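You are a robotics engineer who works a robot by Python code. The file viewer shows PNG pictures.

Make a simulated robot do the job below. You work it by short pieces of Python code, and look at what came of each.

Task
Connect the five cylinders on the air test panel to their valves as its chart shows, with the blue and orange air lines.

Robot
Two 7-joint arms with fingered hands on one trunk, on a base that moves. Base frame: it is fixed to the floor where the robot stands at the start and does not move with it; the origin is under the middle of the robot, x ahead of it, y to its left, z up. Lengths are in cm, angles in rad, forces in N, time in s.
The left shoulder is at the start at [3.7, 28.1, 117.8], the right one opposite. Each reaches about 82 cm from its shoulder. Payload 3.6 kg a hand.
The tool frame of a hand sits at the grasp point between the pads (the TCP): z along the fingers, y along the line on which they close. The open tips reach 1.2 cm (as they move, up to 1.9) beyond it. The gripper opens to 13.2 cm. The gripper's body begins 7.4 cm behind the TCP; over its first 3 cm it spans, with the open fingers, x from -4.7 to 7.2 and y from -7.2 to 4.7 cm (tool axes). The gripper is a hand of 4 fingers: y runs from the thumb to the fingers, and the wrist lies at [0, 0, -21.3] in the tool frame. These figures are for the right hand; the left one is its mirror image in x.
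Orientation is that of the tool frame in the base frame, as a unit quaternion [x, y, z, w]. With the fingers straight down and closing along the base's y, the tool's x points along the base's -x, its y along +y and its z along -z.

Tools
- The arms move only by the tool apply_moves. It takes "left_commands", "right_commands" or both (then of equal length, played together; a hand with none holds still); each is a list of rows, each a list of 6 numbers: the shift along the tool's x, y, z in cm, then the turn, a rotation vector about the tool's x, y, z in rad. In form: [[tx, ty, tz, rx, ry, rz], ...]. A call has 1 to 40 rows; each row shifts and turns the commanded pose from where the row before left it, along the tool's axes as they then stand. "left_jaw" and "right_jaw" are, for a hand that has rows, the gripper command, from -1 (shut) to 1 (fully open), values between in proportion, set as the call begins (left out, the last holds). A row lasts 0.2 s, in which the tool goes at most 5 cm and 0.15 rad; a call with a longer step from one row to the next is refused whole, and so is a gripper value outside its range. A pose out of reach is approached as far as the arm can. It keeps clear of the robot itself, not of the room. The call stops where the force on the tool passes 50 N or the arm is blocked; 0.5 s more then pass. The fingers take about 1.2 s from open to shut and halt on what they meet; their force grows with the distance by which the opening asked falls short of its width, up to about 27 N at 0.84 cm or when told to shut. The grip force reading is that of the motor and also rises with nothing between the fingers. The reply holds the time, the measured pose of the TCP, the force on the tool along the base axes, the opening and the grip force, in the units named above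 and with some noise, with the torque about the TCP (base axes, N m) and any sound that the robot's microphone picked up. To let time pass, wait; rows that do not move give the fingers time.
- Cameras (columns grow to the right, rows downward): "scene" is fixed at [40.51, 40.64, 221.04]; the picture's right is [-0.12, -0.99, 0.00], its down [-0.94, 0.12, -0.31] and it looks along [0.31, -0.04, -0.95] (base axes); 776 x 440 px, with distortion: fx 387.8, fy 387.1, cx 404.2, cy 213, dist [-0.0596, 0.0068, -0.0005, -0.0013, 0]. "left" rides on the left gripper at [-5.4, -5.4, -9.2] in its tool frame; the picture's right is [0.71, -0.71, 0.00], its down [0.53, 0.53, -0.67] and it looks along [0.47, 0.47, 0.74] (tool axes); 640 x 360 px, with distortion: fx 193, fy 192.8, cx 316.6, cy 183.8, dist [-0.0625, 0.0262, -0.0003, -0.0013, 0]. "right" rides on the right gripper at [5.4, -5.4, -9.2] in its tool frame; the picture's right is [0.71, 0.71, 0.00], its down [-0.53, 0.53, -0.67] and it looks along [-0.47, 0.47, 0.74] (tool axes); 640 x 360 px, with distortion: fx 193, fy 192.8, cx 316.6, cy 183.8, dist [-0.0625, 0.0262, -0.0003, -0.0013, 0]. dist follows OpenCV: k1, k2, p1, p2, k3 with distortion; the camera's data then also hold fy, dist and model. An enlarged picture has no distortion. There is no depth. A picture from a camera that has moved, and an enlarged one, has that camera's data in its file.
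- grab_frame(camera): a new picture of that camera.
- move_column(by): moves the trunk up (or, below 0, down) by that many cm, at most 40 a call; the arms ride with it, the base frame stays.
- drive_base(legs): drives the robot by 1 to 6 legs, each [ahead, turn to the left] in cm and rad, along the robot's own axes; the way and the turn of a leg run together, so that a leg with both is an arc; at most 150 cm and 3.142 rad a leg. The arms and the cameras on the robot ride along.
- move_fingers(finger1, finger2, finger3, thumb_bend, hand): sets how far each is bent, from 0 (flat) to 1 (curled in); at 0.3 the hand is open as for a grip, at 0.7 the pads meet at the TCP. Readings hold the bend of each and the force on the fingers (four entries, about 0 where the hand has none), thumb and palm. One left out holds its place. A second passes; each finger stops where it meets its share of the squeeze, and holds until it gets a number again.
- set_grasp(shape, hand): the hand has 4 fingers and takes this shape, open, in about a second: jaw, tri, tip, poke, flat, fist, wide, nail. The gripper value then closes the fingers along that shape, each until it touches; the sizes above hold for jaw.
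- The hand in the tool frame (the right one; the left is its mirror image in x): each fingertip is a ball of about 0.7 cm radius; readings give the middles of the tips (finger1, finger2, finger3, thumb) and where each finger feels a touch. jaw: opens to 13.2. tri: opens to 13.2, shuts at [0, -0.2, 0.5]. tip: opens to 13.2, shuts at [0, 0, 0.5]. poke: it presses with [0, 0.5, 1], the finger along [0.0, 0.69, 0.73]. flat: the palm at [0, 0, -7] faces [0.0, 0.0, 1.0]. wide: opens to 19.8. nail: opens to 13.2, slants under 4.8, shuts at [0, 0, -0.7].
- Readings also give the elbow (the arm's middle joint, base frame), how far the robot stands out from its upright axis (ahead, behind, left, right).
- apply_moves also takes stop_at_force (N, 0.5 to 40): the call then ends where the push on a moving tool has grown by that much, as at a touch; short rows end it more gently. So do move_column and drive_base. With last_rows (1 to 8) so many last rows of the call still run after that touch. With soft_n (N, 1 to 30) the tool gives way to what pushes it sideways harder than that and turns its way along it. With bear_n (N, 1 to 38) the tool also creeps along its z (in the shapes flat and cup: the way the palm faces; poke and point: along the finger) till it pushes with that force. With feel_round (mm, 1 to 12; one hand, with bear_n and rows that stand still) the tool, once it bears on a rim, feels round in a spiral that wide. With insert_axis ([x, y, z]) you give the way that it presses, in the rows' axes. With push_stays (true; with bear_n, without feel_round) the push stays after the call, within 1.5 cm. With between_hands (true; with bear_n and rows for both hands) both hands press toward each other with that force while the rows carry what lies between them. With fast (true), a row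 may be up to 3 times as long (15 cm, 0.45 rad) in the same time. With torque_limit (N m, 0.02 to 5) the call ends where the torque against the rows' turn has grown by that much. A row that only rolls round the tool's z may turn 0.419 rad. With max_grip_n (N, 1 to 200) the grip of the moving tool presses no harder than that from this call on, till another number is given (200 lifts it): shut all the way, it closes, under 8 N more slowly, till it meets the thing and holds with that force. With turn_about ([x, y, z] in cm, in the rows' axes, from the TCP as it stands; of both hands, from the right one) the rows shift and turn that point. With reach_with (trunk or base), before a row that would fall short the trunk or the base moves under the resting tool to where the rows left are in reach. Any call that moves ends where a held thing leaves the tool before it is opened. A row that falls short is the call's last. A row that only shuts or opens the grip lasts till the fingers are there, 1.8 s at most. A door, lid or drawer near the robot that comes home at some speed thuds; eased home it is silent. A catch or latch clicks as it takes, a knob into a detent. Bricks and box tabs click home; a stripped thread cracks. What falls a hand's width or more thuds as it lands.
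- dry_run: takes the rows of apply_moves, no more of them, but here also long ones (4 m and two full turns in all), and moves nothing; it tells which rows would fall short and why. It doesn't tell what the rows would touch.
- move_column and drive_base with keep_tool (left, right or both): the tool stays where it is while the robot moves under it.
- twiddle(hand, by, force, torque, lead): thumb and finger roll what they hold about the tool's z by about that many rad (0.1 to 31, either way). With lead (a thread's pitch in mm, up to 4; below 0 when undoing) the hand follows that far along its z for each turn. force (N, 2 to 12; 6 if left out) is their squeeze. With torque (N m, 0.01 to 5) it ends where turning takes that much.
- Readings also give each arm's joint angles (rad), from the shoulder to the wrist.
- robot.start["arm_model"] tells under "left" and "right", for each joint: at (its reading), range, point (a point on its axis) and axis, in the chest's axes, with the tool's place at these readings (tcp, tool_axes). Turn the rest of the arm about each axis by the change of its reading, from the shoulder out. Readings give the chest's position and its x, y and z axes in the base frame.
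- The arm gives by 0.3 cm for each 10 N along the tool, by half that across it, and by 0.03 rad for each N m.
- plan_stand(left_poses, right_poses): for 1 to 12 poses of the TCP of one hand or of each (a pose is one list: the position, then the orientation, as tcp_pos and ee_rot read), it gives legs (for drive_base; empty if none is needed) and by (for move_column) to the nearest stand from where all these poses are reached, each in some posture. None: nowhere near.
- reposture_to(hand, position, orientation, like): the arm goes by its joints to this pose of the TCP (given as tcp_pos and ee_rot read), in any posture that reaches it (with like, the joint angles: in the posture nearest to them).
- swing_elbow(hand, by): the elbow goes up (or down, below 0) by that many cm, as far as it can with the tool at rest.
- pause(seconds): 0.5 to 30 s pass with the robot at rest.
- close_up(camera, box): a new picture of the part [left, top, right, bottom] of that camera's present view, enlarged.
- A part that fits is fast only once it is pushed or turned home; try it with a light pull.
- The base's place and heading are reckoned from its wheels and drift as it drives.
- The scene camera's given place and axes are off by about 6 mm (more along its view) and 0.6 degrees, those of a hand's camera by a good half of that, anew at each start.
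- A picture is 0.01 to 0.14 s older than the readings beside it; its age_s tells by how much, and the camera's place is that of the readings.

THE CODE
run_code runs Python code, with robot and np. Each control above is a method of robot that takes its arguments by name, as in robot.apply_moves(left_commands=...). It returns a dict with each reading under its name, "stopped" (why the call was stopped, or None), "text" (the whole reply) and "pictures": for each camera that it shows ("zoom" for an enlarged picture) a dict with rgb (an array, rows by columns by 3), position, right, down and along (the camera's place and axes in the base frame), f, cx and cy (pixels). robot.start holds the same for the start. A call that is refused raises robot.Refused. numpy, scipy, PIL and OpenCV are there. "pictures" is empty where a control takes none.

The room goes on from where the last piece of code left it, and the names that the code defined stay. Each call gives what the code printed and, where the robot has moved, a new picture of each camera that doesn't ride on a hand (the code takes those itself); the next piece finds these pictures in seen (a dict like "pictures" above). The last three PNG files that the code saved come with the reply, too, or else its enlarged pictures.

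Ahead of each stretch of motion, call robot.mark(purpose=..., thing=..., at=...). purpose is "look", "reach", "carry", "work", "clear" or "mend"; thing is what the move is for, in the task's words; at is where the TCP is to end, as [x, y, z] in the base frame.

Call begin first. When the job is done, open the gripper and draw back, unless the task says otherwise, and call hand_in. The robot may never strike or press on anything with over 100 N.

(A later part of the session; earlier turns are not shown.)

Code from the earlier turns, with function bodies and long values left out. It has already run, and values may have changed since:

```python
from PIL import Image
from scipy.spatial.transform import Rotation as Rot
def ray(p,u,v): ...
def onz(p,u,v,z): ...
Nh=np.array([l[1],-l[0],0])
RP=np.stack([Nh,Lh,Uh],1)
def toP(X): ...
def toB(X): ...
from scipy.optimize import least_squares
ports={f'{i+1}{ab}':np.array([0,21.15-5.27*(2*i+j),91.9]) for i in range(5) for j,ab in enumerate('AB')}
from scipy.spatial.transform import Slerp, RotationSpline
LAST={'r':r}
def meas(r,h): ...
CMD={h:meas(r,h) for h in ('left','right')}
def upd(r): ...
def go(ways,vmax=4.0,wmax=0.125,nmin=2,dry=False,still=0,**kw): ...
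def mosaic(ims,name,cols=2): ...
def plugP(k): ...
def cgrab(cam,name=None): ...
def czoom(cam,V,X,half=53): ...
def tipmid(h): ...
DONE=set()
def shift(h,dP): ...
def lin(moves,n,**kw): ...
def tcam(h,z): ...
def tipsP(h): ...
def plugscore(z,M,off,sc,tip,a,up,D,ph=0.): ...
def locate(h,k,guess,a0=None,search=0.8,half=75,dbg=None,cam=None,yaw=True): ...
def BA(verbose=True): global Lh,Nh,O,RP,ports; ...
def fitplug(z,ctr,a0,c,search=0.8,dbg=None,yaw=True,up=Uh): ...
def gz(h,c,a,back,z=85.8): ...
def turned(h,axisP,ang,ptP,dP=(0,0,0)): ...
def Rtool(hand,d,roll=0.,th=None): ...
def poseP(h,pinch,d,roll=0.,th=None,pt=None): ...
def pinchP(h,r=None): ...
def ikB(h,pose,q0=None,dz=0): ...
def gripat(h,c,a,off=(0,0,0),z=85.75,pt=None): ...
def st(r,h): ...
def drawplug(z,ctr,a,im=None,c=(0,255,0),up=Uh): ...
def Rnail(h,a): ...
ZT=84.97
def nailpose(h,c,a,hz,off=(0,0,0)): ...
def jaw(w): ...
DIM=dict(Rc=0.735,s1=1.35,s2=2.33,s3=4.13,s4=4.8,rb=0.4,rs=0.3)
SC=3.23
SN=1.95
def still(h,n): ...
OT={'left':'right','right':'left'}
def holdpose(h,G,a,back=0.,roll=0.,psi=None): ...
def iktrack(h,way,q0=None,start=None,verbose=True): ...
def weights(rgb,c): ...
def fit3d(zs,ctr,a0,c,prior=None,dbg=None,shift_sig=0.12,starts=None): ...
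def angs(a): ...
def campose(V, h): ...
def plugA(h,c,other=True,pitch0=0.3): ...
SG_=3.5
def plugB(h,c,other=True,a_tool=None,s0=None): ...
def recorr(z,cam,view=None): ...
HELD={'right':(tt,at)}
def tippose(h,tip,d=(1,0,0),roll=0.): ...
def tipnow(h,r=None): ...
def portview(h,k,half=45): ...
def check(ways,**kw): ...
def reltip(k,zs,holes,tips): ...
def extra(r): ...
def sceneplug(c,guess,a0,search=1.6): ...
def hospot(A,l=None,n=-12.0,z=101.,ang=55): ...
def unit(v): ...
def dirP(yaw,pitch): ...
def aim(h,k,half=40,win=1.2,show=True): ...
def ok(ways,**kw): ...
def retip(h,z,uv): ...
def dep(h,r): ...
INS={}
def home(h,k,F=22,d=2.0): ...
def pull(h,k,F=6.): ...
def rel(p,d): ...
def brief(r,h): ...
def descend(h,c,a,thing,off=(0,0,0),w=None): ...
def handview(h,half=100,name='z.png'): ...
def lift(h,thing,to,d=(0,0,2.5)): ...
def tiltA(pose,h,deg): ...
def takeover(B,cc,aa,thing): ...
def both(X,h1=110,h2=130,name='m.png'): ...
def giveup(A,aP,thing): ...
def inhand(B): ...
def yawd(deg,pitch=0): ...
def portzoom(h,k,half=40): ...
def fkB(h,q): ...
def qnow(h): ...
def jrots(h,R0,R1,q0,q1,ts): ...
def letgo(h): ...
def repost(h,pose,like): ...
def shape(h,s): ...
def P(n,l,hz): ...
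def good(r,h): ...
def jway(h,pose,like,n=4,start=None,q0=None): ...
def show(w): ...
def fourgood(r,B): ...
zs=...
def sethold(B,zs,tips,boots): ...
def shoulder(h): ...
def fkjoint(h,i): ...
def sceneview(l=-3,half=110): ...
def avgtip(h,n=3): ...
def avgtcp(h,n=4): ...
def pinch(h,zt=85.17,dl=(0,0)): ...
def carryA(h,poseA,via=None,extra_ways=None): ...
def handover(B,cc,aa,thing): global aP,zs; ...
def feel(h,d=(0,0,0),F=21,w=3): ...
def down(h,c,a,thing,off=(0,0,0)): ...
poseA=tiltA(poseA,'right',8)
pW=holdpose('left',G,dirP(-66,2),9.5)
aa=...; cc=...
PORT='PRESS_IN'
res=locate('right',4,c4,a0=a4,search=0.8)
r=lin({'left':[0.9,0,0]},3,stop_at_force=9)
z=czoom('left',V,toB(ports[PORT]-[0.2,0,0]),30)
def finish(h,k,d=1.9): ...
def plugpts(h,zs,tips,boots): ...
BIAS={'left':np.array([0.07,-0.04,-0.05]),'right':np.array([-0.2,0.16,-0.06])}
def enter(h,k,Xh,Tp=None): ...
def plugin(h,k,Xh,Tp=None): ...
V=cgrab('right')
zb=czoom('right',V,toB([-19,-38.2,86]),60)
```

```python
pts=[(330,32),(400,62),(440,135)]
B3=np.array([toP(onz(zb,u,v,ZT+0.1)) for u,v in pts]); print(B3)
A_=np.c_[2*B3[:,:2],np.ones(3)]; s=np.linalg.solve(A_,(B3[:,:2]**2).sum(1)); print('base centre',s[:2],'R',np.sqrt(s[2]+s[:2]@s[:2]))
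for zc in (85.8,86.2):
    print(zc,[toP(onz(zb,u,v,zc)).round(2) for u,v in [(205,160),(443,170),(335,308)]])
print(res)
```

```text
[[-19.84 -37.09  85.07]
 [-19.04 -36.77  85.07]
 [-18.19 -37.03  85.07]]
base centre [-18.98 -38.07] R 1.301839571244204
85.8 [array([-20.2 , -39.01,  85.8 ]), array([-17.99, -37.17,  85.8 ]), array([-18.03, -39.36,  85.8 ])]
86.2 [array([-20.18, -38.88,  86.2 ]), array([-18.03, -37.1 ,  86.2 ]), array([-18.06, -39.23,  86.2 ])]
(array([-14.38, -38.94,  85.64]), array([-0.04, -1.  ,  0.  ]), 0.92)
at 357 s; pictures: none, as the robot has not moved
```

```python
h='left'; base=shift(h,[0.45,0,0]); sl=Slerp([0,1],Rot.from_matrix([base[1],pW[1]]))
wl=[rel(base,[-2.4,0,1.5]),(toB([-6.8,20.5,110.5]),sl(0.15).as_matrix()),(toB([-12,7,111]),sl(0.5).as_matrix()),pW]
iktrack(h,wl)
nut=res[0]+res[1]*(SC-SN); ah=unit([0.14,-0.99,0]); ch=nut-ah*(SC-SN); cur=CMD['right']
wr=[cur,nailpose('right',ch,ah,4.5),nailpose('right',ch,ah,3.0),nailpose('right',ch,ah,1.8)]
ways={'left':wl,'right':wr}; ok(ways,vmax=3.0)
robot.mark(purpose='clear',thing='orange air line plug in PRESS IN',at=[float(x) for x in pW[0]])
r=letgo(h); brief(r,h)
r=go(ways,vmax=3.0); brief(r,'left'); brief(r,'right')
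h='right'; TH_='right plug of the blue air line in 3A'
res=locate(h,4,res[0],a0=res[1],search=0.4); print(res)
nut=res[0]+res[1]*(SC-SN); ch=nut-ah*(SC-SN)
mosaic([cgrab(h)['rgb'],sceneview(3)],'m.png')
```

```text
left err 0.00 min|q6| 1.47 [ 1.25  1.12 -1.39  2.34 -0.04 -1.47 -0.6 ] elbow [-31.35  50.97 115.94]
left err 0.00 min|q6| 1.32 [ 1.35  1.2  -1.34  2.42  0.12 -1.32 -0.68] elbow [-32.31  51.79 119.53]
left err 0.00 min|q6| 1.15 [ 1.47  1.   -1.34  2.44  0.24 -1.15 -0.79] elbow [-27.8   46.57 120.18]
left err 0.00 min|q6| 0.79 [ 1.49  0.82 -1.43  2.47  0.25 -0.79 -0.92] elbow [-24.97  41.85 118.74]
left TCP [ -2.07  23.94 104.37] F [-0.28 -0.34 -0.1 ] ff [0.1, 0.0, 0.0, 0.0, 0.0, 0.0] tips [-0.02  2.2   0.53] [ 0.02 -2.7   0.57] side -2.51 2.3 [] 
left TCP [-24.07  -3.77 106.62] F [-0.07  0.12 -0.2 ] ff [0.0, 0.0, 0.1, 0.1, 0.0, 0.1] tips [0.   2.58 0.49] [ 0.06 -2.49  0.56] side -2.64 2.59 [] 
right TCP [-14.31 -40.23  86.7 ] F [ 0.51 -0.01 -1.2 ] ff [0.1, 0.1, 0.0, 0.1, 0.1, 0.0] tips [-0.02  1.84 -0.7 ] [-0.03 -1.84 -0.5 ] side 9.56 -9.65 [] 
(array([-14.33, -38.97,  85.64]), array([-0.04, -1.  ,  0.  ]), 0.95)
at 361 s; pictures: scene, m.png
```

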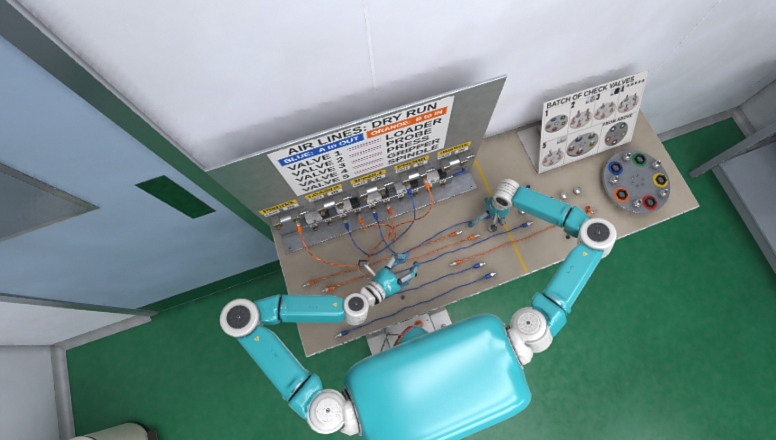

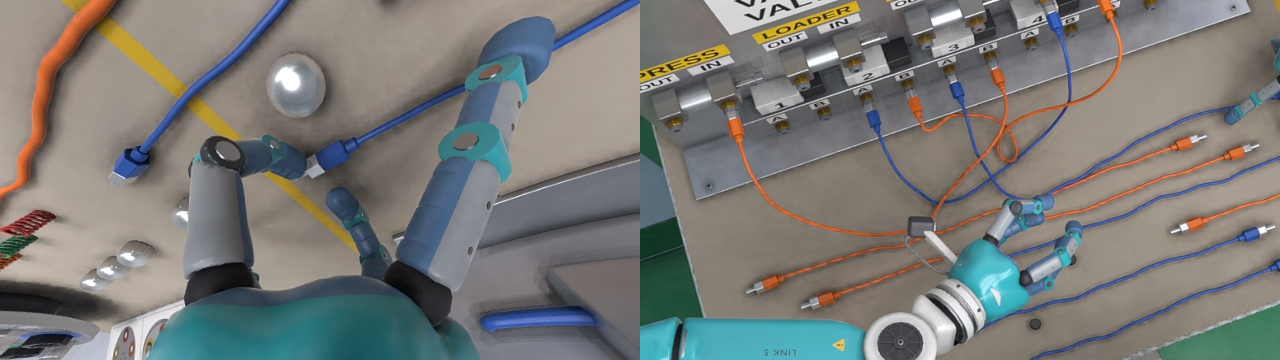

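```python
def fixcmd(h):
    p=avgtcp(h)+[0,0,0.08]; print(h,'cmd offset',p-toP(CMD[h][0])); CMD[h]=(toB(p),CMD[h][1])
def takeover(B,cc,aa,thing):
    A=OT[B]; aP=aa@RP; G=toP(cc)-aP*(SG_-SC)
    pB=holdpose(B,G,aP,0); pB2=holdpose(B,G,aP,2.2)
    ok({B:[pB2,pB]}); robot.mark(purpose='reach',thing=thing,at=[float(x) for x in pB[0]])
    r=go({B:[pB2]},vmax=3.0,**{B+'_jaw':jaw(4.8)}); e=avgtcp(B)-toP(pB2[0]); print('pre-grasp error',e)
    r=go({B:[rel(pB,-0.85*e)]},vmax=1.3,**{B+'_jaw':jaw(3.6)})
    brief(r,B); brief(r,A)
    fB=r[B+'_finger forces']; fA=r[A+'_finger forces']
    if max(fB)>2.5 or fA[1]<1.5: print('NOT closing'); return r,aP
    r=upd(robot.apply_moves(**still(B,5),**{B+'_jaw':-1},max_grip_n=16)); brief(r,B); brief(r,A); print(r[B+'_fingertips'])
    return r,aP
def pinch(h,zt=85.16,at=None):
    p=avgtcp(h); d=np.array([0,0,zt-p[2]])
    if at is not None: d[:2]=(np.array(at)-p)[:2]
    print('tcp',p,'move',d)
    if abs(d[2])>0.06 or np.linalg.norm(d)>0.15:
        r=lin({h:list(d)},1)
    r=upd(robot.apply_moves(**still(h,5),**{h+'_jaw':-1},max_grip_n=5)); brief(r,h); print(r.get(h+'_touch')); return r
def pickcarry(h,ch,ah,thing,poseA,color,via=None,off=(0,0,0),carry=True):
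    global cc,aa
    r=down(h,ch,ah,thing,off); ims=[handview(h,name=None)['rgb']]; done=False
    if max(r[h+'_finger forces'])<1.5:
        r=pinch(h,at=toP(nailpose(h,ch,ah,0,off)[0])); ims.append(handview(h,name=None)['rgb'])
        if good(r,h):
            r=lift(h,thing,poseA); ims.append(handview(h,name=None)['rgb'])
            if good(r,h) and carry:
                r=carryA(h,poseA,via=via); cc,aa,dbg=plugA(h,color,pitch0=0.2); ims=dbg+[cgrab(OT[h])['rgb'],sceneview()]; done=True
    mosaic(ims,'m.png'); return done
fixcmd('left')
pickcarry(h,ch,ah,TH_,poseA,'b',via=[[-15,-38,93],[-18.5,-24,101]])
```

```text
left cmd offset [0.53 0.21 0.01]
right TCP [-14.38 -40.24  85.32] F [ 0.47  0.71 -0.1 ] ff [0.1, 0.0, 0.0, 0.0, 0.0, 0.0] tips [-0.02  1.84 -0.7 ] [-0.03 -1.84 -0.5 ] side 9.56 -9.65 [] 
tcp [-14.23 -40.49  85.28] move [-0.14  0.24 -0.12]
right TCP [-14.33 -39.97  85.29] F [ 0.14 -1.16  3.4 ] ff [1.9, 3.5, 1.9, 0.1, 3.2, 0.1] tips [-0.01  1.09 -0.66] [-0.05 -1.15 -0.66] side 8.56 -8.6 [] 
[[8.59, -0.03, 0.38], [0.11, 0.66, -0.4], [-8.63, 0.03, 0.36], [-0.06, -0.74, -0.38]]
at 365 s; pictures: scene, m.png
```

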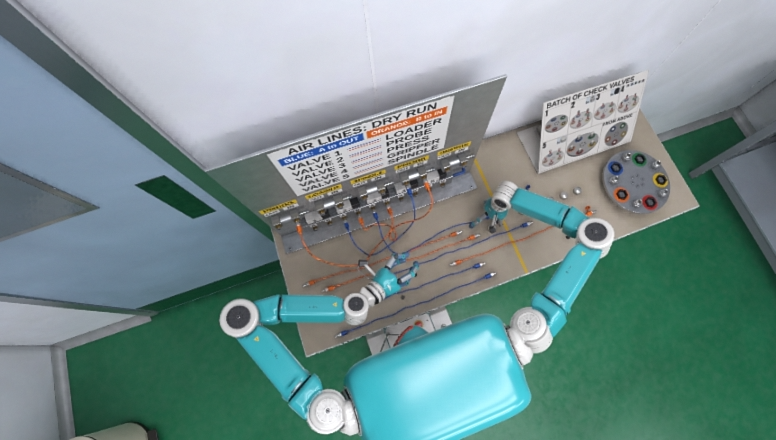

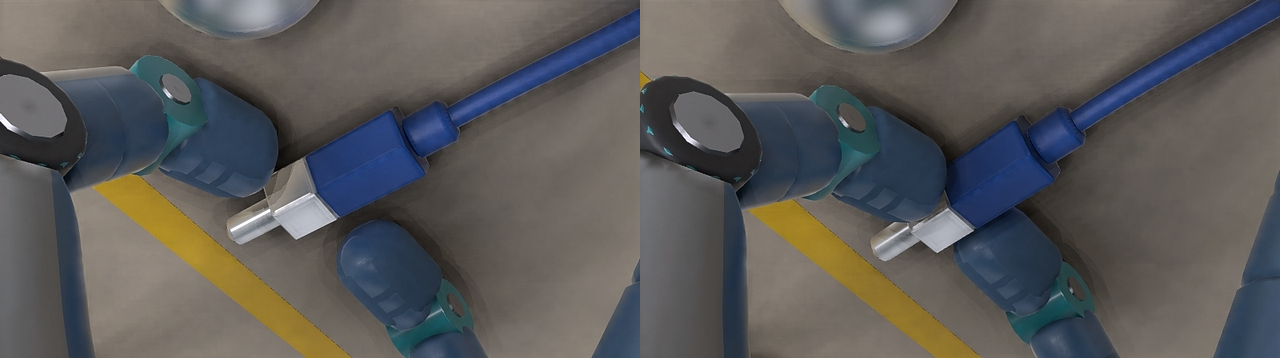

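```python
r=lift(h,TH_,poseA); z1=handview(h)
```

```text
right TCP [-14.21 -40.11  87.65] F [ 0.37  0.73 -0.9 ] ff [0.1, 3.8, 0.0, 0.0, 3.3, 0.0] tips [-0.01  1.09 -0.66] [-0.05 -1.15 -0.66] side 7.83 -8.08 [] 
[None, [0.17, 0.72, -0.35], None, [-0.06, -0.7, -0.37]]
at 366 s; pictures: scene, z.png
```

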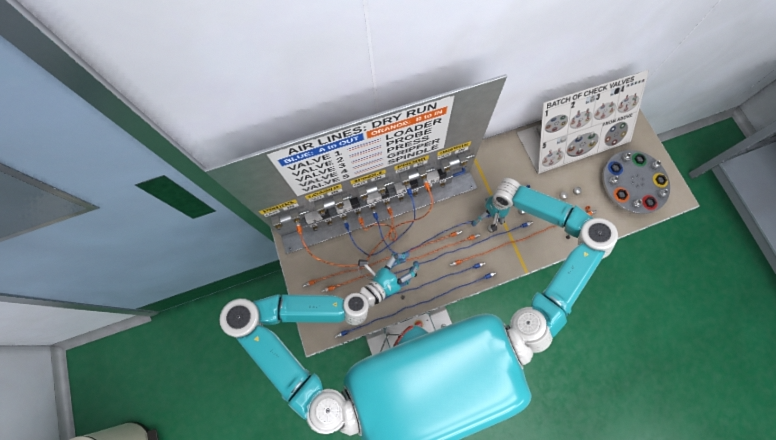

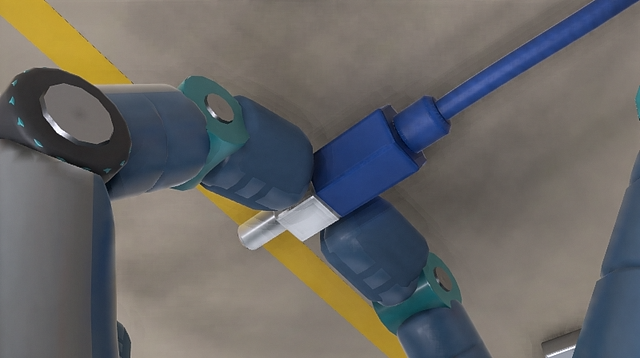

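```python
def good(r,h):
    t=np.array(r[h+'_fingertips']); f=r[h+'_finger forces']; return t[1,1]-t[3,1]>1.8 and f[1]>2.9 and f[4]>2.9
r=carryA(h,poseA,via=[[-14.5,-37,95],[-17.5,-24,102]]); cc,aa,dbg=plugA(h,'b',pitch0=0.2); mosaic(dbg+[cgrab(OT[h])['rgb'],sceneview()],'m.png')
```

```text
right TCP [-19.9  -14.03 103.08] F [-0.43  0.82 -0.2 ] ff [0.1, 3.7, 0.1, 0.0, 3.1, 0.1] tips [-0.01  1.09 -0.66] [-0.05 -1.15 -0.66] side 7.88 -8.08 [] 
A-held: centre [-20.27 -12.99 103.51] yaw/pitch [-70.16  -4.37] q 4.30 shift [0.06 0.1 ] pinch at s=2.02
at 369 s; pictures: scene, m.png
```

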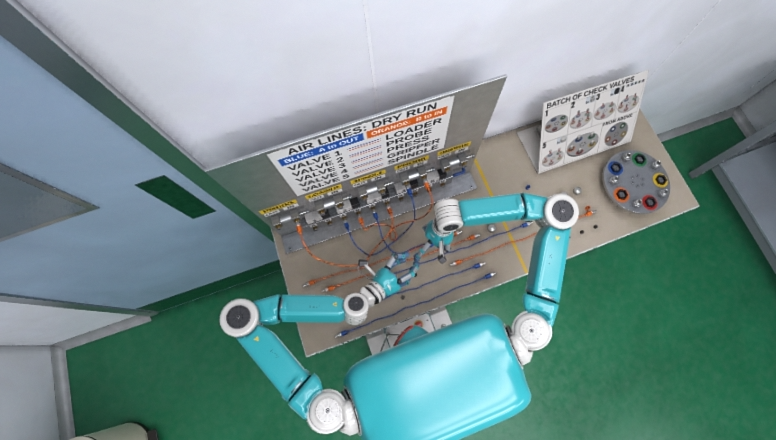

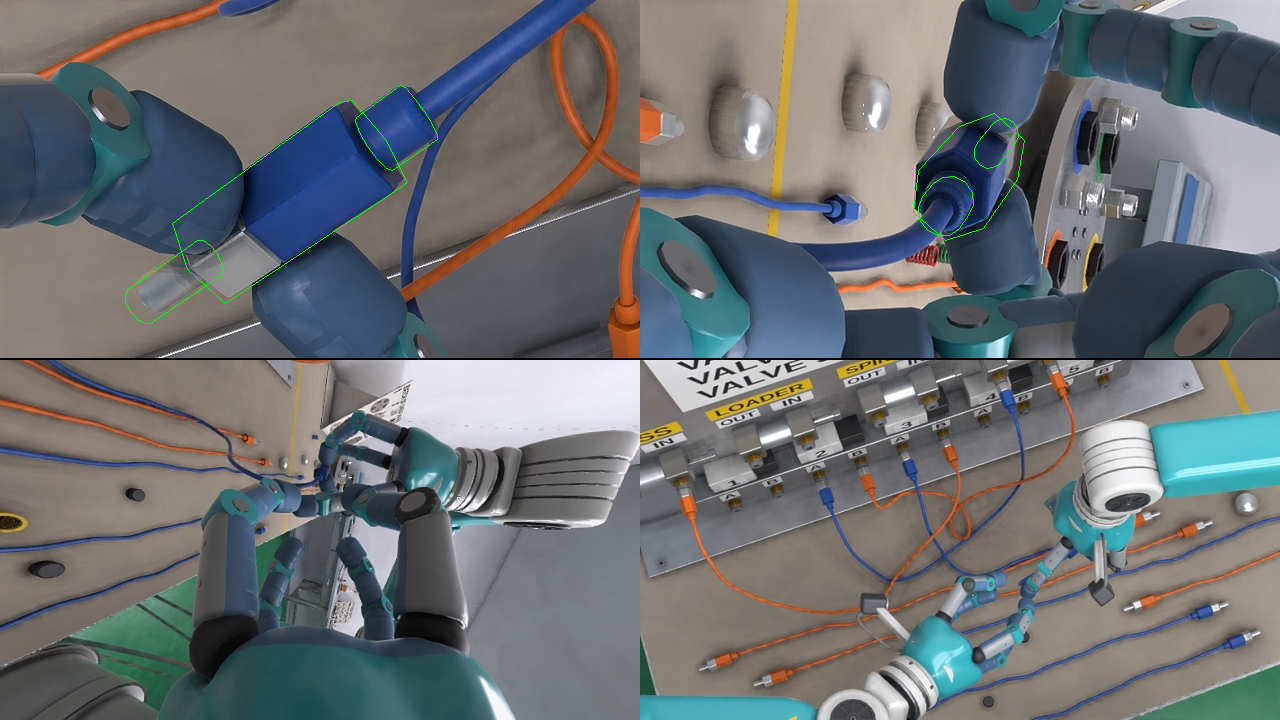

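```python
aa=RP@dirP(-68,-3); handover('left',cc,aa,TH_); print(qnow('left'))
```

```text
pre-grasp error [ 0.12 -0.09 -0.09]
left TCP [-20.57 -12.1  103.64] F [ 0.03 -0.31  0.4 ] ff [0.1, 0.1, 0.0, 0.1, 0.0, 0.1] tips [-0.09  2.02  0.26] [-0.02 -2.17  0.43] side -1.93 1.78 [] 
right TCP [-19.88 -14.05 103.07] F [ 0.64 -0.76  0.1 ] ff [0.0, 3.7, 0.0, 0.1, 3.3, 0.0] tips [-0.01  1.09 -0.66] [-0.05 -1.15 -0.66] side 7.88 -8.08 [] 
left TCP [-20.57 -12.1  103.67] F [ 1.58 -0.26  0.2 ] ff [15.6, 14.7, 15.3, 0.1, 16.1, 0.0] tips [-0.02  1.07  0.54] [ 0.02 -1.15  0.48] side -1.1 0.96 [] 
right TCP [-19.91 -14.05 103.06] F [-0.85 -0.11 -0.4 ] ff [0.1, 3.4, 0.0, 0.0, 4.2, 0.0] tips [-0.01  1.09 -0.66] [-0.05 -1.15 -0.66] side 7.88 -8.08 [] 
[[-1.1, -0.02, 0.48], [-0.02, 1.07, 0.54], [0.96, 0.0, 0.47], [0.02, -1.15, 0.48]]
left TCP [-20.61 -12.09 103.62] F [-1.19  0.17  0.3 ] ff [15.6, 14.8, 15.4, 0.0, 15.4, 0.1] tips [-0.02  1.07  0.54] [ 0.02 -1.15  0.48] side -1.1 0.96 [] 
right TCP [-18.27 -17.61 110.02] F [-0.19 -0.37  0.2 ] ff [0.0, 0.1, 0.1, 0.0, 0.1, 0.0] tips [ 0.01  2.06 -0.68] [-0.01 -2.02 -0.68] side 9.41 -9.62 [] 
[ 1.59  0.56 -1.5   2.11  0.38 -0.68 -0.99]
at 375 s; pictures: scene, m.png
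```

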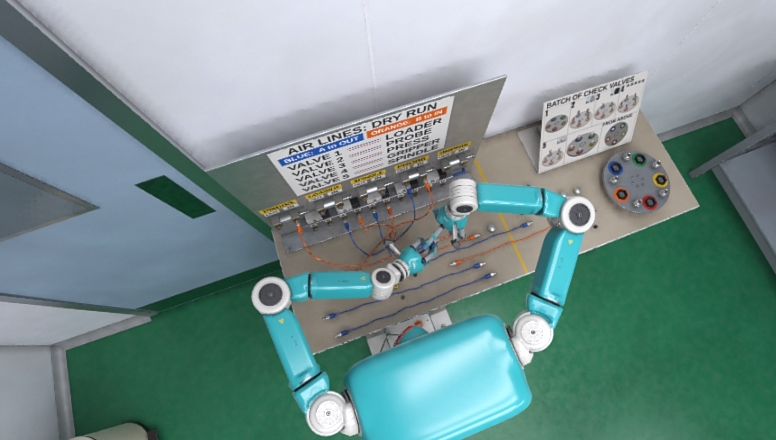

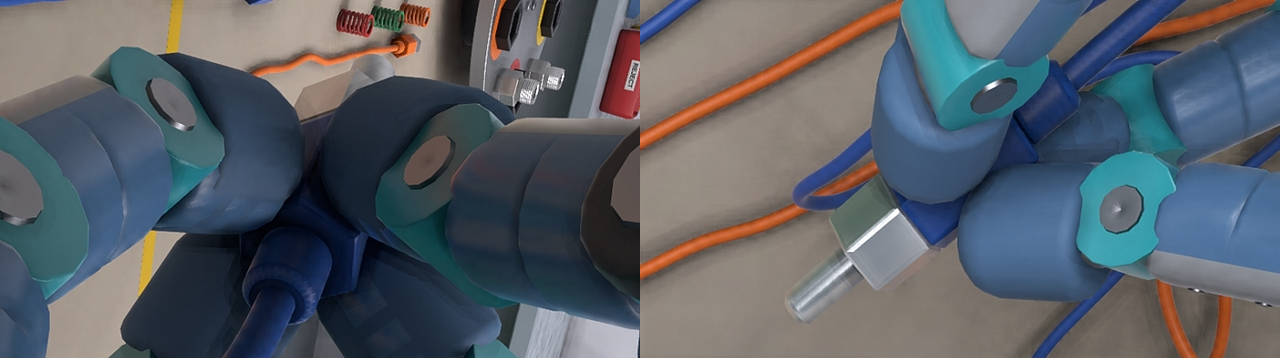

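```python
ims=sethold('left',zs,[(372,75),(159,310)],[(280,293),(423,76)])
PORT='PRESS_OUT'
wl=[tippose('left',[-12,-3,108],yawd(-45,-5)),tippose('left',[-6,14,110],yawd(-22,-4)),tippose('left',[-4.2,28,108.3],yawd(-5,0)),tippose('left',ports[PORT]+[-2,0,0])]
iktrack('left',wl)
c5=plugP((5,'R')); pH=nailpose('right',c5,[0,-1,0],4.5); sl=Slerp([0,1],Rot.from_matrix([CMD['right'][1],pH[1]]))
wr=[(toB([-18.5,-21,109]),sl(0.15).as_matrix()),(toB([-18.5,-27,101]),sl(0.7).as_matrix()),(toB(toP(pH[0])+[-0.8,-0.8,3]),pH[1]),pH]
ways={'left':wl,'right':wr}; ok(ways,vmax=3.0); ok({'left':wl+[tippose('left',ports[PORT]+[2.5,0,0])]})
robot.mark(purpose='carry',thing='blue air line plug to PRESS OUT',at=[float(x) for x in wl[-1][0]])
r=go(ways,vmax=3.0,right_jaw=jaw(2.3)); brief(r,'left')
Xh,Tp,z,im,d=aim('left',PORT)
mosaic([im,cgrab('left')['rgb'],cgrab('right')['rgb'],sceneview(3)],'m.png')
```

```text
tip [-19.16 -15.68 102.93] yaw/pitch [-67.99  -9.98] tool tip [ 0.66 -0.68  3.95] a [ 0.19 -0.19  0.96] shift [ 0.06 -0.19 -0.29] res 1.3
left err 0.00 min|q6| 0.75 [ 1.52  0.86 -1.4   2.35  0.31 -0.99 -0.83] elbow [-25.51  42.38 120.24]
left err 0.00 min|q6| 1.03 [ 1.47  1.22 -1.36  2.46  0.33 -1.12 -0.75] elbow [-32.42  51.3  122.27]
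left err 0.00 min|q6| 1.13 [ 1.29  1.46 -1.39  2.48  0.11 -1.16 -0.62] elbow [-39.03  56.14 121.49]
left err 0.00 min|q6| 1.19 [ 1.22  1.39 -1.42  2.38  0.01 -1.21 -0.57] elbow [-37.57  55.59 119.11]
left TCP [ -6.07  30.33 104.65] F [-0.41 -0.01 -0.1 ] ff [14.9, 14.9, 15.4, 0.1, 15.4, 0.0] tips [-0.02  1.07  0.54] [ 0.02 -1.15  0.48] side -1.1 0.96 [] 
hole - nominal [0.   0.11 0.03] score 1.32 rad 0.33 tip - hole [-1.92  0.04 -0.04] axis [-0.05 -0.12]
at 379 s; pictures: scene, m.png
```

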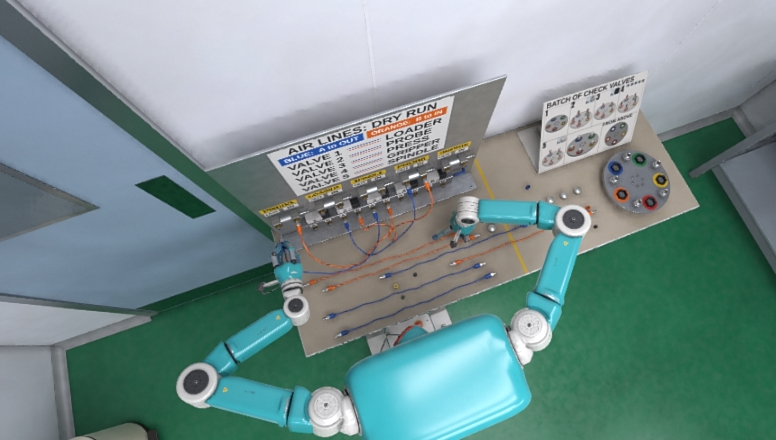

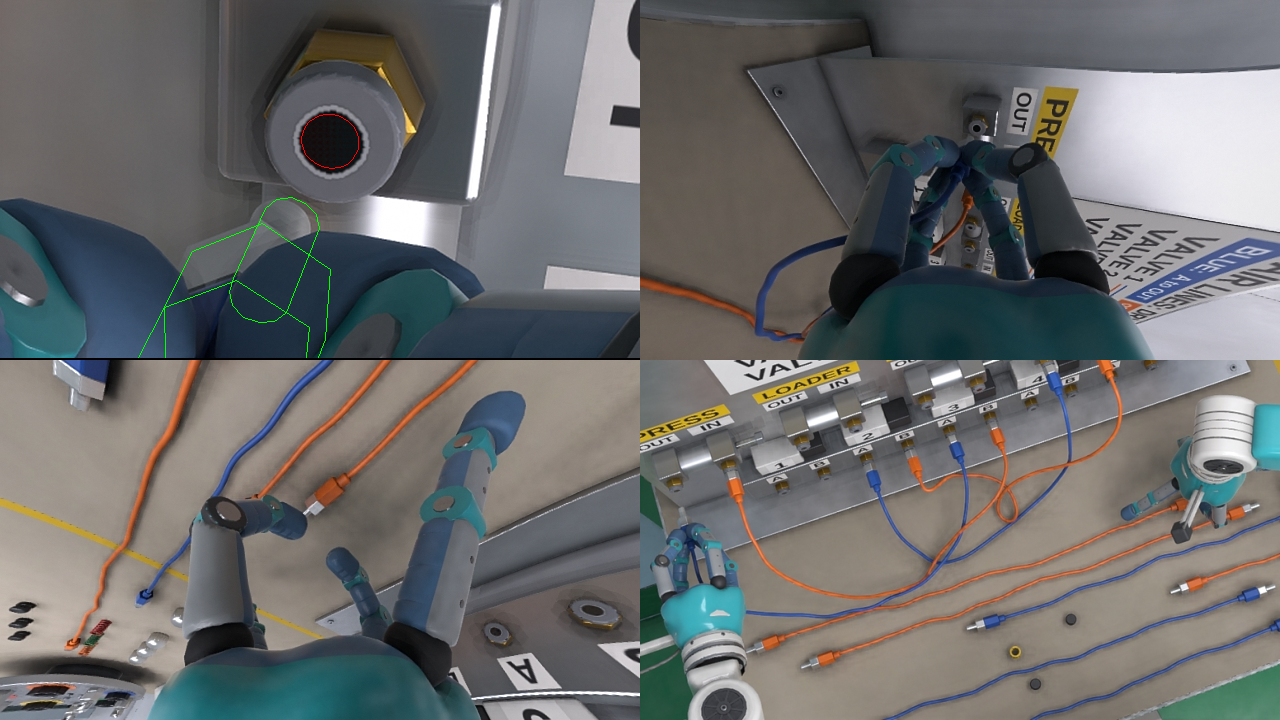

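```python
Tp=retip('left',z,(285,225))
done,ims=plugin('left',PORT,Xh)
res=locate('right',5,c5,search=0.8); print(res)
mosaic(ims,'m.png')
```

```text
tip moved by [-0.01 -0.01 -0.04]
tip-mouth [-0.68 -0.   -0.06] F [ 0.76 -0.28 -0.4 ] stop None []
err [-0.67  0.06  0.09]
tip-mouth [ 0.69 -0.02 -0.02] F [-6.42  0.66 -0.3 ] stop None []
tip-mouth [ 1.34 -0.14  0.02] F [-23.45   2.43  -0.9 ] stop None ['heard: snap']
tip-mouth [ 1.39 -0.13  0.06] F [8.77 0.65 0.1 ] stop None []
DONE ['2A', '2B', '3A', '3B', 'PRESS_IN', 'PRESS_OUT', 'PROBE_IN', 'PROBE_OUT']
(array([-16.23, -24.44,  85.64]), array([-0.01, -1.  ,  0.  ]), 0.95)
at 384 s; pictures: scene, m.png
```

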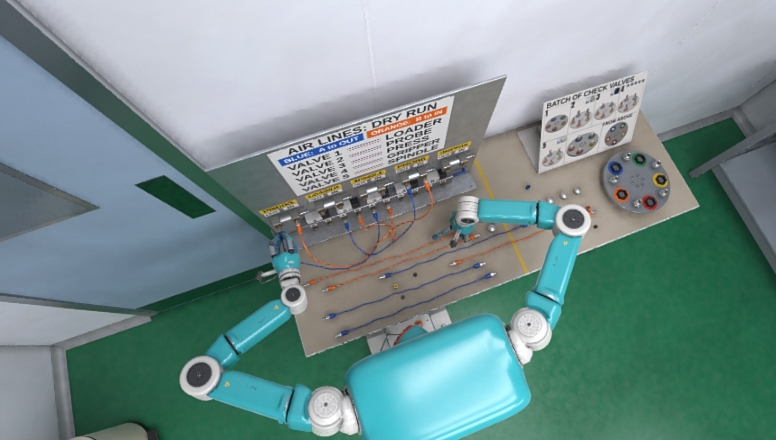

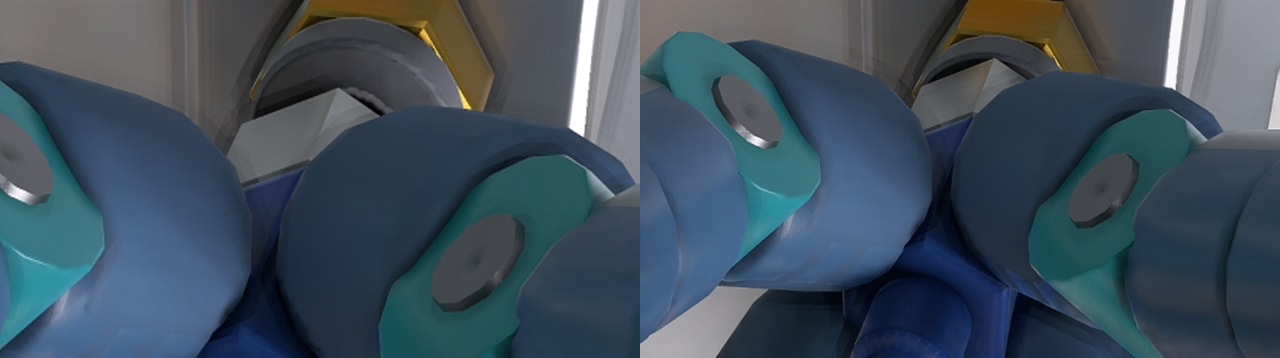

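```python
h='left'; base=shift(h,[0.5,0,0]); sl=Slerp([0,1],Rot.from_matrix([base[1],pW[1]]))
wl=[rel(base,[-2.4,0,1.5]),(toB([-6.5,26,111]),sl(0.15).as_matrix()),(toB([-11,9,112]),sl(0.5).as_matrix()),pW]
iktrack(h,wl); cur=CMD['right']; ch,ah,_=res
wr=[cur,nailpose('right',ch,ah,4.0),nailpose('right',ch,ah,3.0),nailpose('right',ch,ah,1.8)]
ways={'left':wl,'right':wr}; ok(ways,vmax=3.0)
robot.mark(purpose='clear',thing='blue air line plug in PRESS OUT',at=[float(x) for x in pW[0]])
r=letgo(h); brief(r,h)
r=go(ways,vmax=3.3); brief(r,'left'); brief(r,'right')
h='right'; TH_='right plug of the third orange air line'
res=locate(h,5,res[0],a0=res[1],search=0.4); print(res); ch,ah,q=res
if q>0.88: pickcarry(h,ch,ah,TH_,poseA,'o',via=[[-17,-25,93],[-19.5,-19,100]],off=(0,-0.05,0))
```

```text
left err 0.00 min|q6| 1.20 [ 1.25  1.39 -1.4   2.36  0.06 -1.2  -0.59] elbow [-37.27  55.51 119.48]
left err 0.00 min|q6| 1.06 [ 1.38  1.44 -1.36  2.42  0.24 -1.06 -0.7 ] elbow [-37.99  55.5  122.41]
left err 0.00 min|q6| 1.02 [ 1.53  1.11 -1.35  2.42  0.35 -1.02 -0.8 ] elbow [-29.78  48.6  122.44]
left err 0.00 min|q6| 0.78 [ 1.5   0.82 -1.43  2.46  0.25 -0.78 -0.91] elbow [-25.05  41.84 118.93]
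left TCP [ -2.71  30.17 104.68] F [ 0.49 -0.11 -0.6 ] ff [0.1, 0.0, 0.0, 0.1, 0.0, 0.1] tips [-0.03  2.41  0.43] [ 0.   -2.49  0.44] side -2.43 2.42 [] 
left TCP [-24.47  -3.98 106.59] F [-0.56  0.23  0.5 ] ff [0.0, 0.0, 0.1, 0.0, 0.1, 0.1] tips [0.04 2.65 0.54] [-0.06 -2.61  0.48] side -2.61 2.55 [] 
right TCP [-16.02 -25.72  86.89] F [-0.24 -0.15  0.4 ] ff [0.0, 0.1, 0.0, 0.0, 0.0, 0.1] tips [ 0.04  1.82 -0.66] [ 0.02 -1.8  -0.59] side 9.21 -8.97 [] 
(array([-15.99, -24.5 ,  85.64]), array([-0., -1.,  0.]), 0.98)
right TCP [-15.79 -25.84  85.2 ] F [ 0.25 -0.26 -0.1 ] ff [0.1, 0.0, 0.0, 0.1, 0.0, 0.0] tips [ 0.04  1.82 -0.66] [ 0.02 -1.8  -0.59] side 9.21 -8.97 [] 
tcp [-15.89 -26.01  85.21] move [-0.1   0.19 -0.05]
right TCP [-15.9  -25.61  85.33] F [ 0.3  -0.48  2.7 ] ff [0.0, 5.0, 0.8, 0.0, 4.7, 0.0] tips [-0.01  1.09 -0.75] [ 0.03 -1.11 -0.69] side 8.95 -8.7 [] 
[None, [-0.09, 0.56, -0.43], [-8.76, -0.06, 0.34], [0.09, -0.71, -0.45]]
right TCP [-15.97 -25.65  87.8 ] F [0.07 0.29 0.1 ] ff [0.0, 4.7, 0.0, 0.1, 4.6, 0.0] tips [-0.01  1.09 -0.75] [ 0.03 -1.11 -0.69] side 8.71 -8.47 [] 
[None, [-0.02, 0.68, -0.3], None, [0.15, -0.63, -0.3]]
right TCP [-19.86 -14.08 103.08] F [ 0.46  0.2  -0.4 ] ff [0.0, 4.9, 0.1, 0.0, 4.8, 0.0] tips [-0.01  1.09 -0.75] [ 0.03 -1.11 -0.69] side 8.71 -8.47 [] 
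A-held: centre [-20.35 -13.   103.52] yaw/pitch [-65.61  -2.87] q 5.34 shift [0.14 0.  ] pinch at s=1.84
at 395 s; pictures: scene, m.png
```

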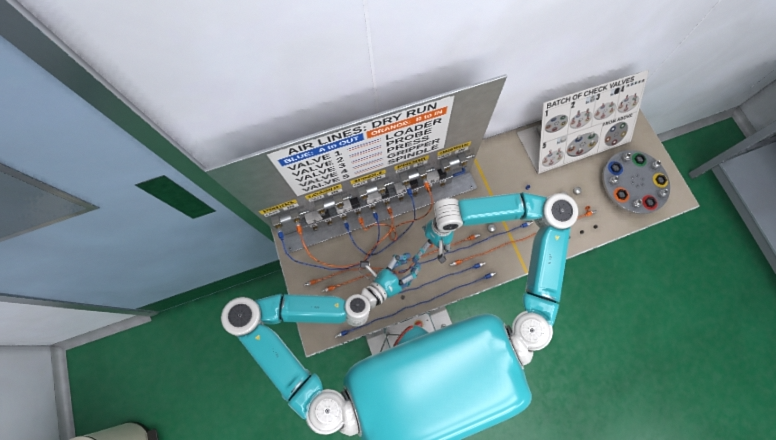

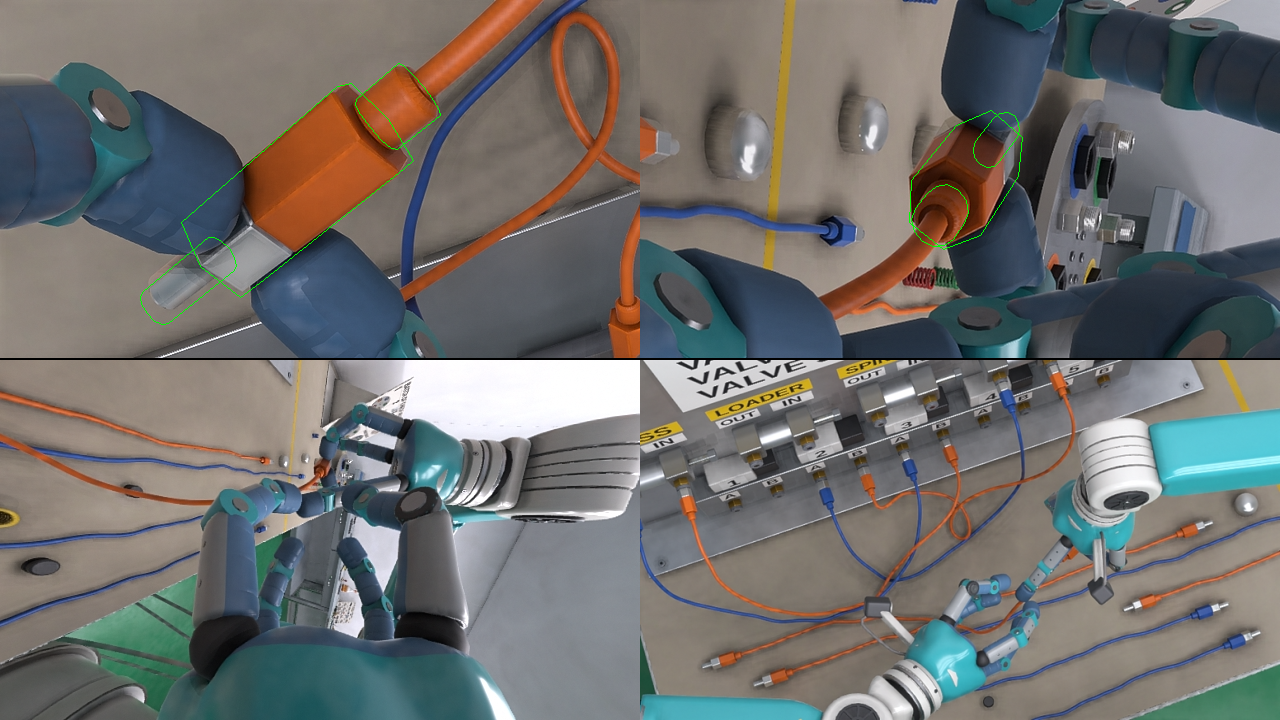

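```python
handover('left',cc,aa,TH_)
```

```text
pre-grasp error [ 0.04 -0.09 -0.14]
left TCP [-20.7  -12.18 103.8 ] F [-0.03  0.31 -0.6 ] ff [0.0, 0.0, 0.0, 0.0, 0.1, 0.0] tips [0.02 1.81 0.21] [-0.01 -2.16  0.28] side -1.8 1.73 [] 
right TCP [-19.74 -14.07 102.81] F [-0.51  0.01 -0.1 ] ff [0.0, 4.8, 0.0, 0.0, 4.9, 0.0] tips [-0.01  1.09 -0.75] [ 0.03 -1.11 -0.69] side 8.71 -8.47 [] 
left TCP [-20.71 -12.15 103.85] F [0.41 0.01 1.2 ] ff [11.0, 11.1, 8.7, 0.0, 11.1, 0.1] tips [0.01 1.23 0.44] [-0.04 -1.09  0.51] side -1.19 0.97 [] 
right TCP [-19.73 -14.06 102.8 ] F [ 0.11  0.49 -0.5 ] ff [0.0, 4.8, 0.0, 0.0, 4.7, 0.0] tips [-0.01  1.09 -0.75] [ 0.03 -1.11 -0.69] side 8.71 -8.47 [] 
[[-1.19, -0.01, 0.4], [0.01, 1.23, 0.44], [0.97, -0.01, 0.44], [-0.04, -1.09, 0.51]]
left TCP [-20.72 -12.14 103.84] F [-0.15 -1.09  0.4 ] ff [11.5, 11.9, 8.6, 0.1, 11.1, 0.0] tips [0.01 1.23 0.44] [-0.04 -1.09  0.51] side -1.19 0.97 [] 
right TCP [-18.1  -17.67 109.89] F [-0.23 -0.56  0.6 ] ff [0.0, 0.0, 0.0, 0.0, 0.0, 0.0] tips [ 0.04  2.   -0.64] [ 0.01 -1.98 -0.71] side 9.16 -9.12 []
at 402 s; pictures: scene, m.png
```

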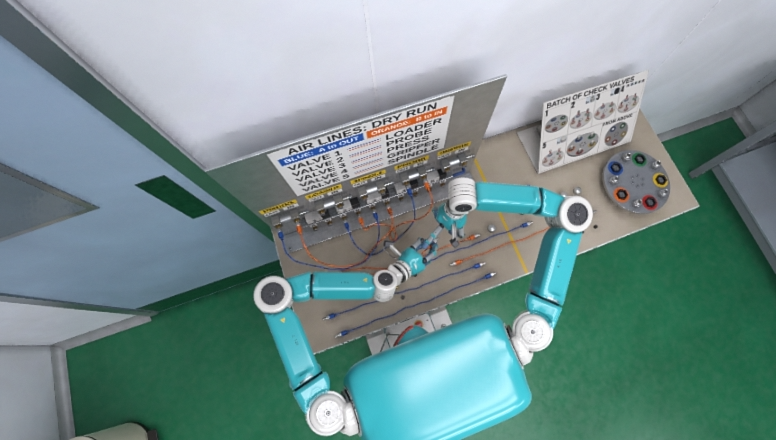

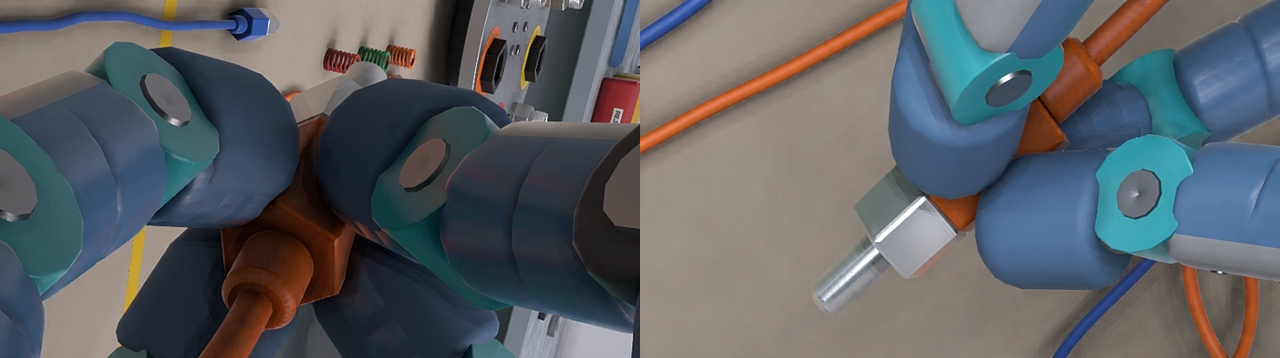

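```python
ims=sethold('left',zs,[(365,83),(185,302)],[(260,300),(448,58)])
PORT='SPINDLE_IN'
wl=[tippose('left',[-15,-8.5,105.5],yawd(-46,-6)),tippose('left',[-9,-4.8,106],yawd(-22,-3)),tippose('left',ports[PORT]+[-4.5,0,0.4],yawd(-3,0)),tippose('left',ports[PORT]+[-2,0,0])]
iktrack('left',wl)
c6=plugP((6,'R')); ah6=unit([-0.2,-0.98,0]); pH=nailpose('right',c6,ah6,5); sl=Slerp([0,1],Rot.from_matrix([CMD['right'][1],pH[1]]))
wr=[(toB([-18.5,-22,109]),sl(0.15).as_matrix()),(toB([-20,-30,101]),sl(0.7).as_matrix()),(toB(toP(pH[0])+[-0.3,-0.3,3]),pH[1]),pH]
ways={'left':wl,'right':wr}; ok(ways,vmax=3.0); ok({'left':wl+[tippose('left',ports[PORT]+[2.5,0,0])]})
robot.mark(purpose='carry',thing='orange air line plug to SPINDLE IN',at=[float(x) for x in wl[-1][0]])
r=go(ways,vmax=3.0,right_jaw=jaw(2.3)); brief(r,'left')
Xh,Tp,z,im,d=aim('left',PORT)
mosaic([im,cgrab('left')['rgb'],cgrab('right')['rgb'],sceneview(3)],'m.png')
```

```text
tip [-19.12 -15.79 102.99] yaw/pitch [-66.56  -8.76] tool tip [ 0.64 -0.56  3.81] a [ 0.21 -0.19  0.96] shift [ 0.06 -0.03 -0.13] res 0.8
left err 0.00 min|q6| 0.85 [ 1.54  0.62 -1.42  2.29  0.29 -1.17 -0.79] elbow [-22.96  35.46 118.63]
left err 0.00 min|q6| 1.28 [ 1.55  0.47 -1.42  2.16  0.26 -1.58 -0.65] elbow [-22.27  31.06 117.34]
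left err 0.00 min|q6| 1.67 [ 1.55  0.25 -1.43  1.85  0.23 -1.81 -0.57] elbow [-22.49  24.61 115.52]
left err 0.00 min|q6| 1.77 [ 1.55  0.23 -1.43  1.73  0.23 -1.77 -0.57] elbow [-22.62  23.78 115.29]
left TCP [ -5.82  -4.23 104.53] F [ 0.17 -0.14 -0.4 ] ff [12.3, 12.3, 8.7, 0.1, 11.8, 0.1] tips [0.01 1.23 0.44] [-0.04 -1.09  0.51] side -1.19 0.97 [] 
hole - nominal [-0.    0.23 -0.07] score 1.01 rad 0.33 tip - hole [-2.02 -0.09 -0.2 ] axis [0.14 0.11]
at 405 s; pictures: scene, m.png
```

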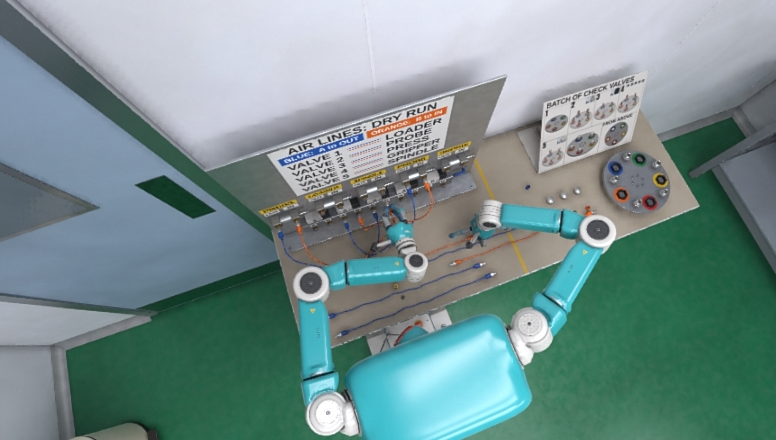

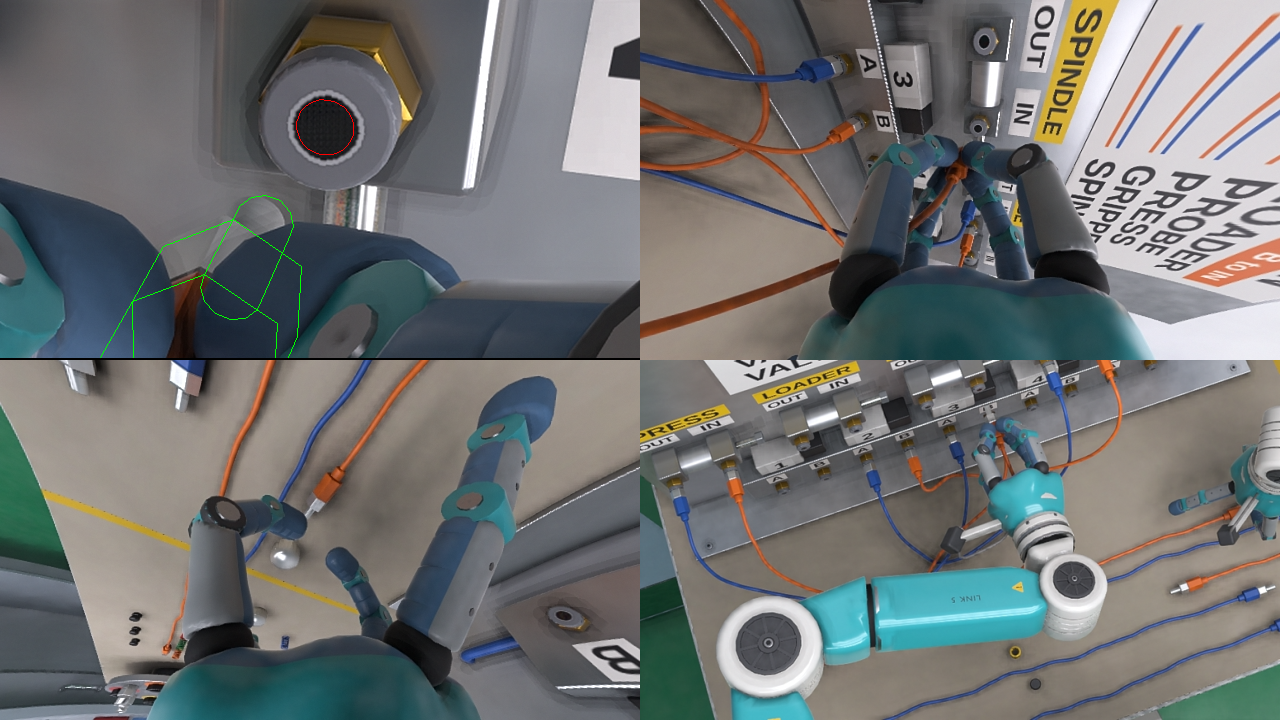

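```python
Tp=retip('left',z,(259,224))
done,ims=plugin('left',PORT,Xh)
res=locate('right',6,c6,search=0.8); print(res)
V=cgrab('right'); z6=czoom('right',V,toB(res[0]+[-1,-2,0]),70)
mosaic(ims+[drawplug(z6,toB(res[0]),RP@res[1])],'m.png')
```

```text
tip moved by [-0.02 -0.02 -0.05]
tip-mouth [-0.63 -0.06 -0.06] F [ 0.24  0.15 -0.8 ] stop None []
err [-0.53 -0.11  0.06]
tip-mouth [-0.01 -0.12  0.03] F [-3.53  0.71  0.9 ] stop stopped in row 5 (left hand): the force on the tool changed by as much as was asked; the commanded pose now lies on the row's line, as far along as the tool got []
(array([-19.54, -30.  ,  85.64]), array([-0.01, -1.  ,  0.  ]), 0.97)
at 408 s; pictures: scene, m.png
```

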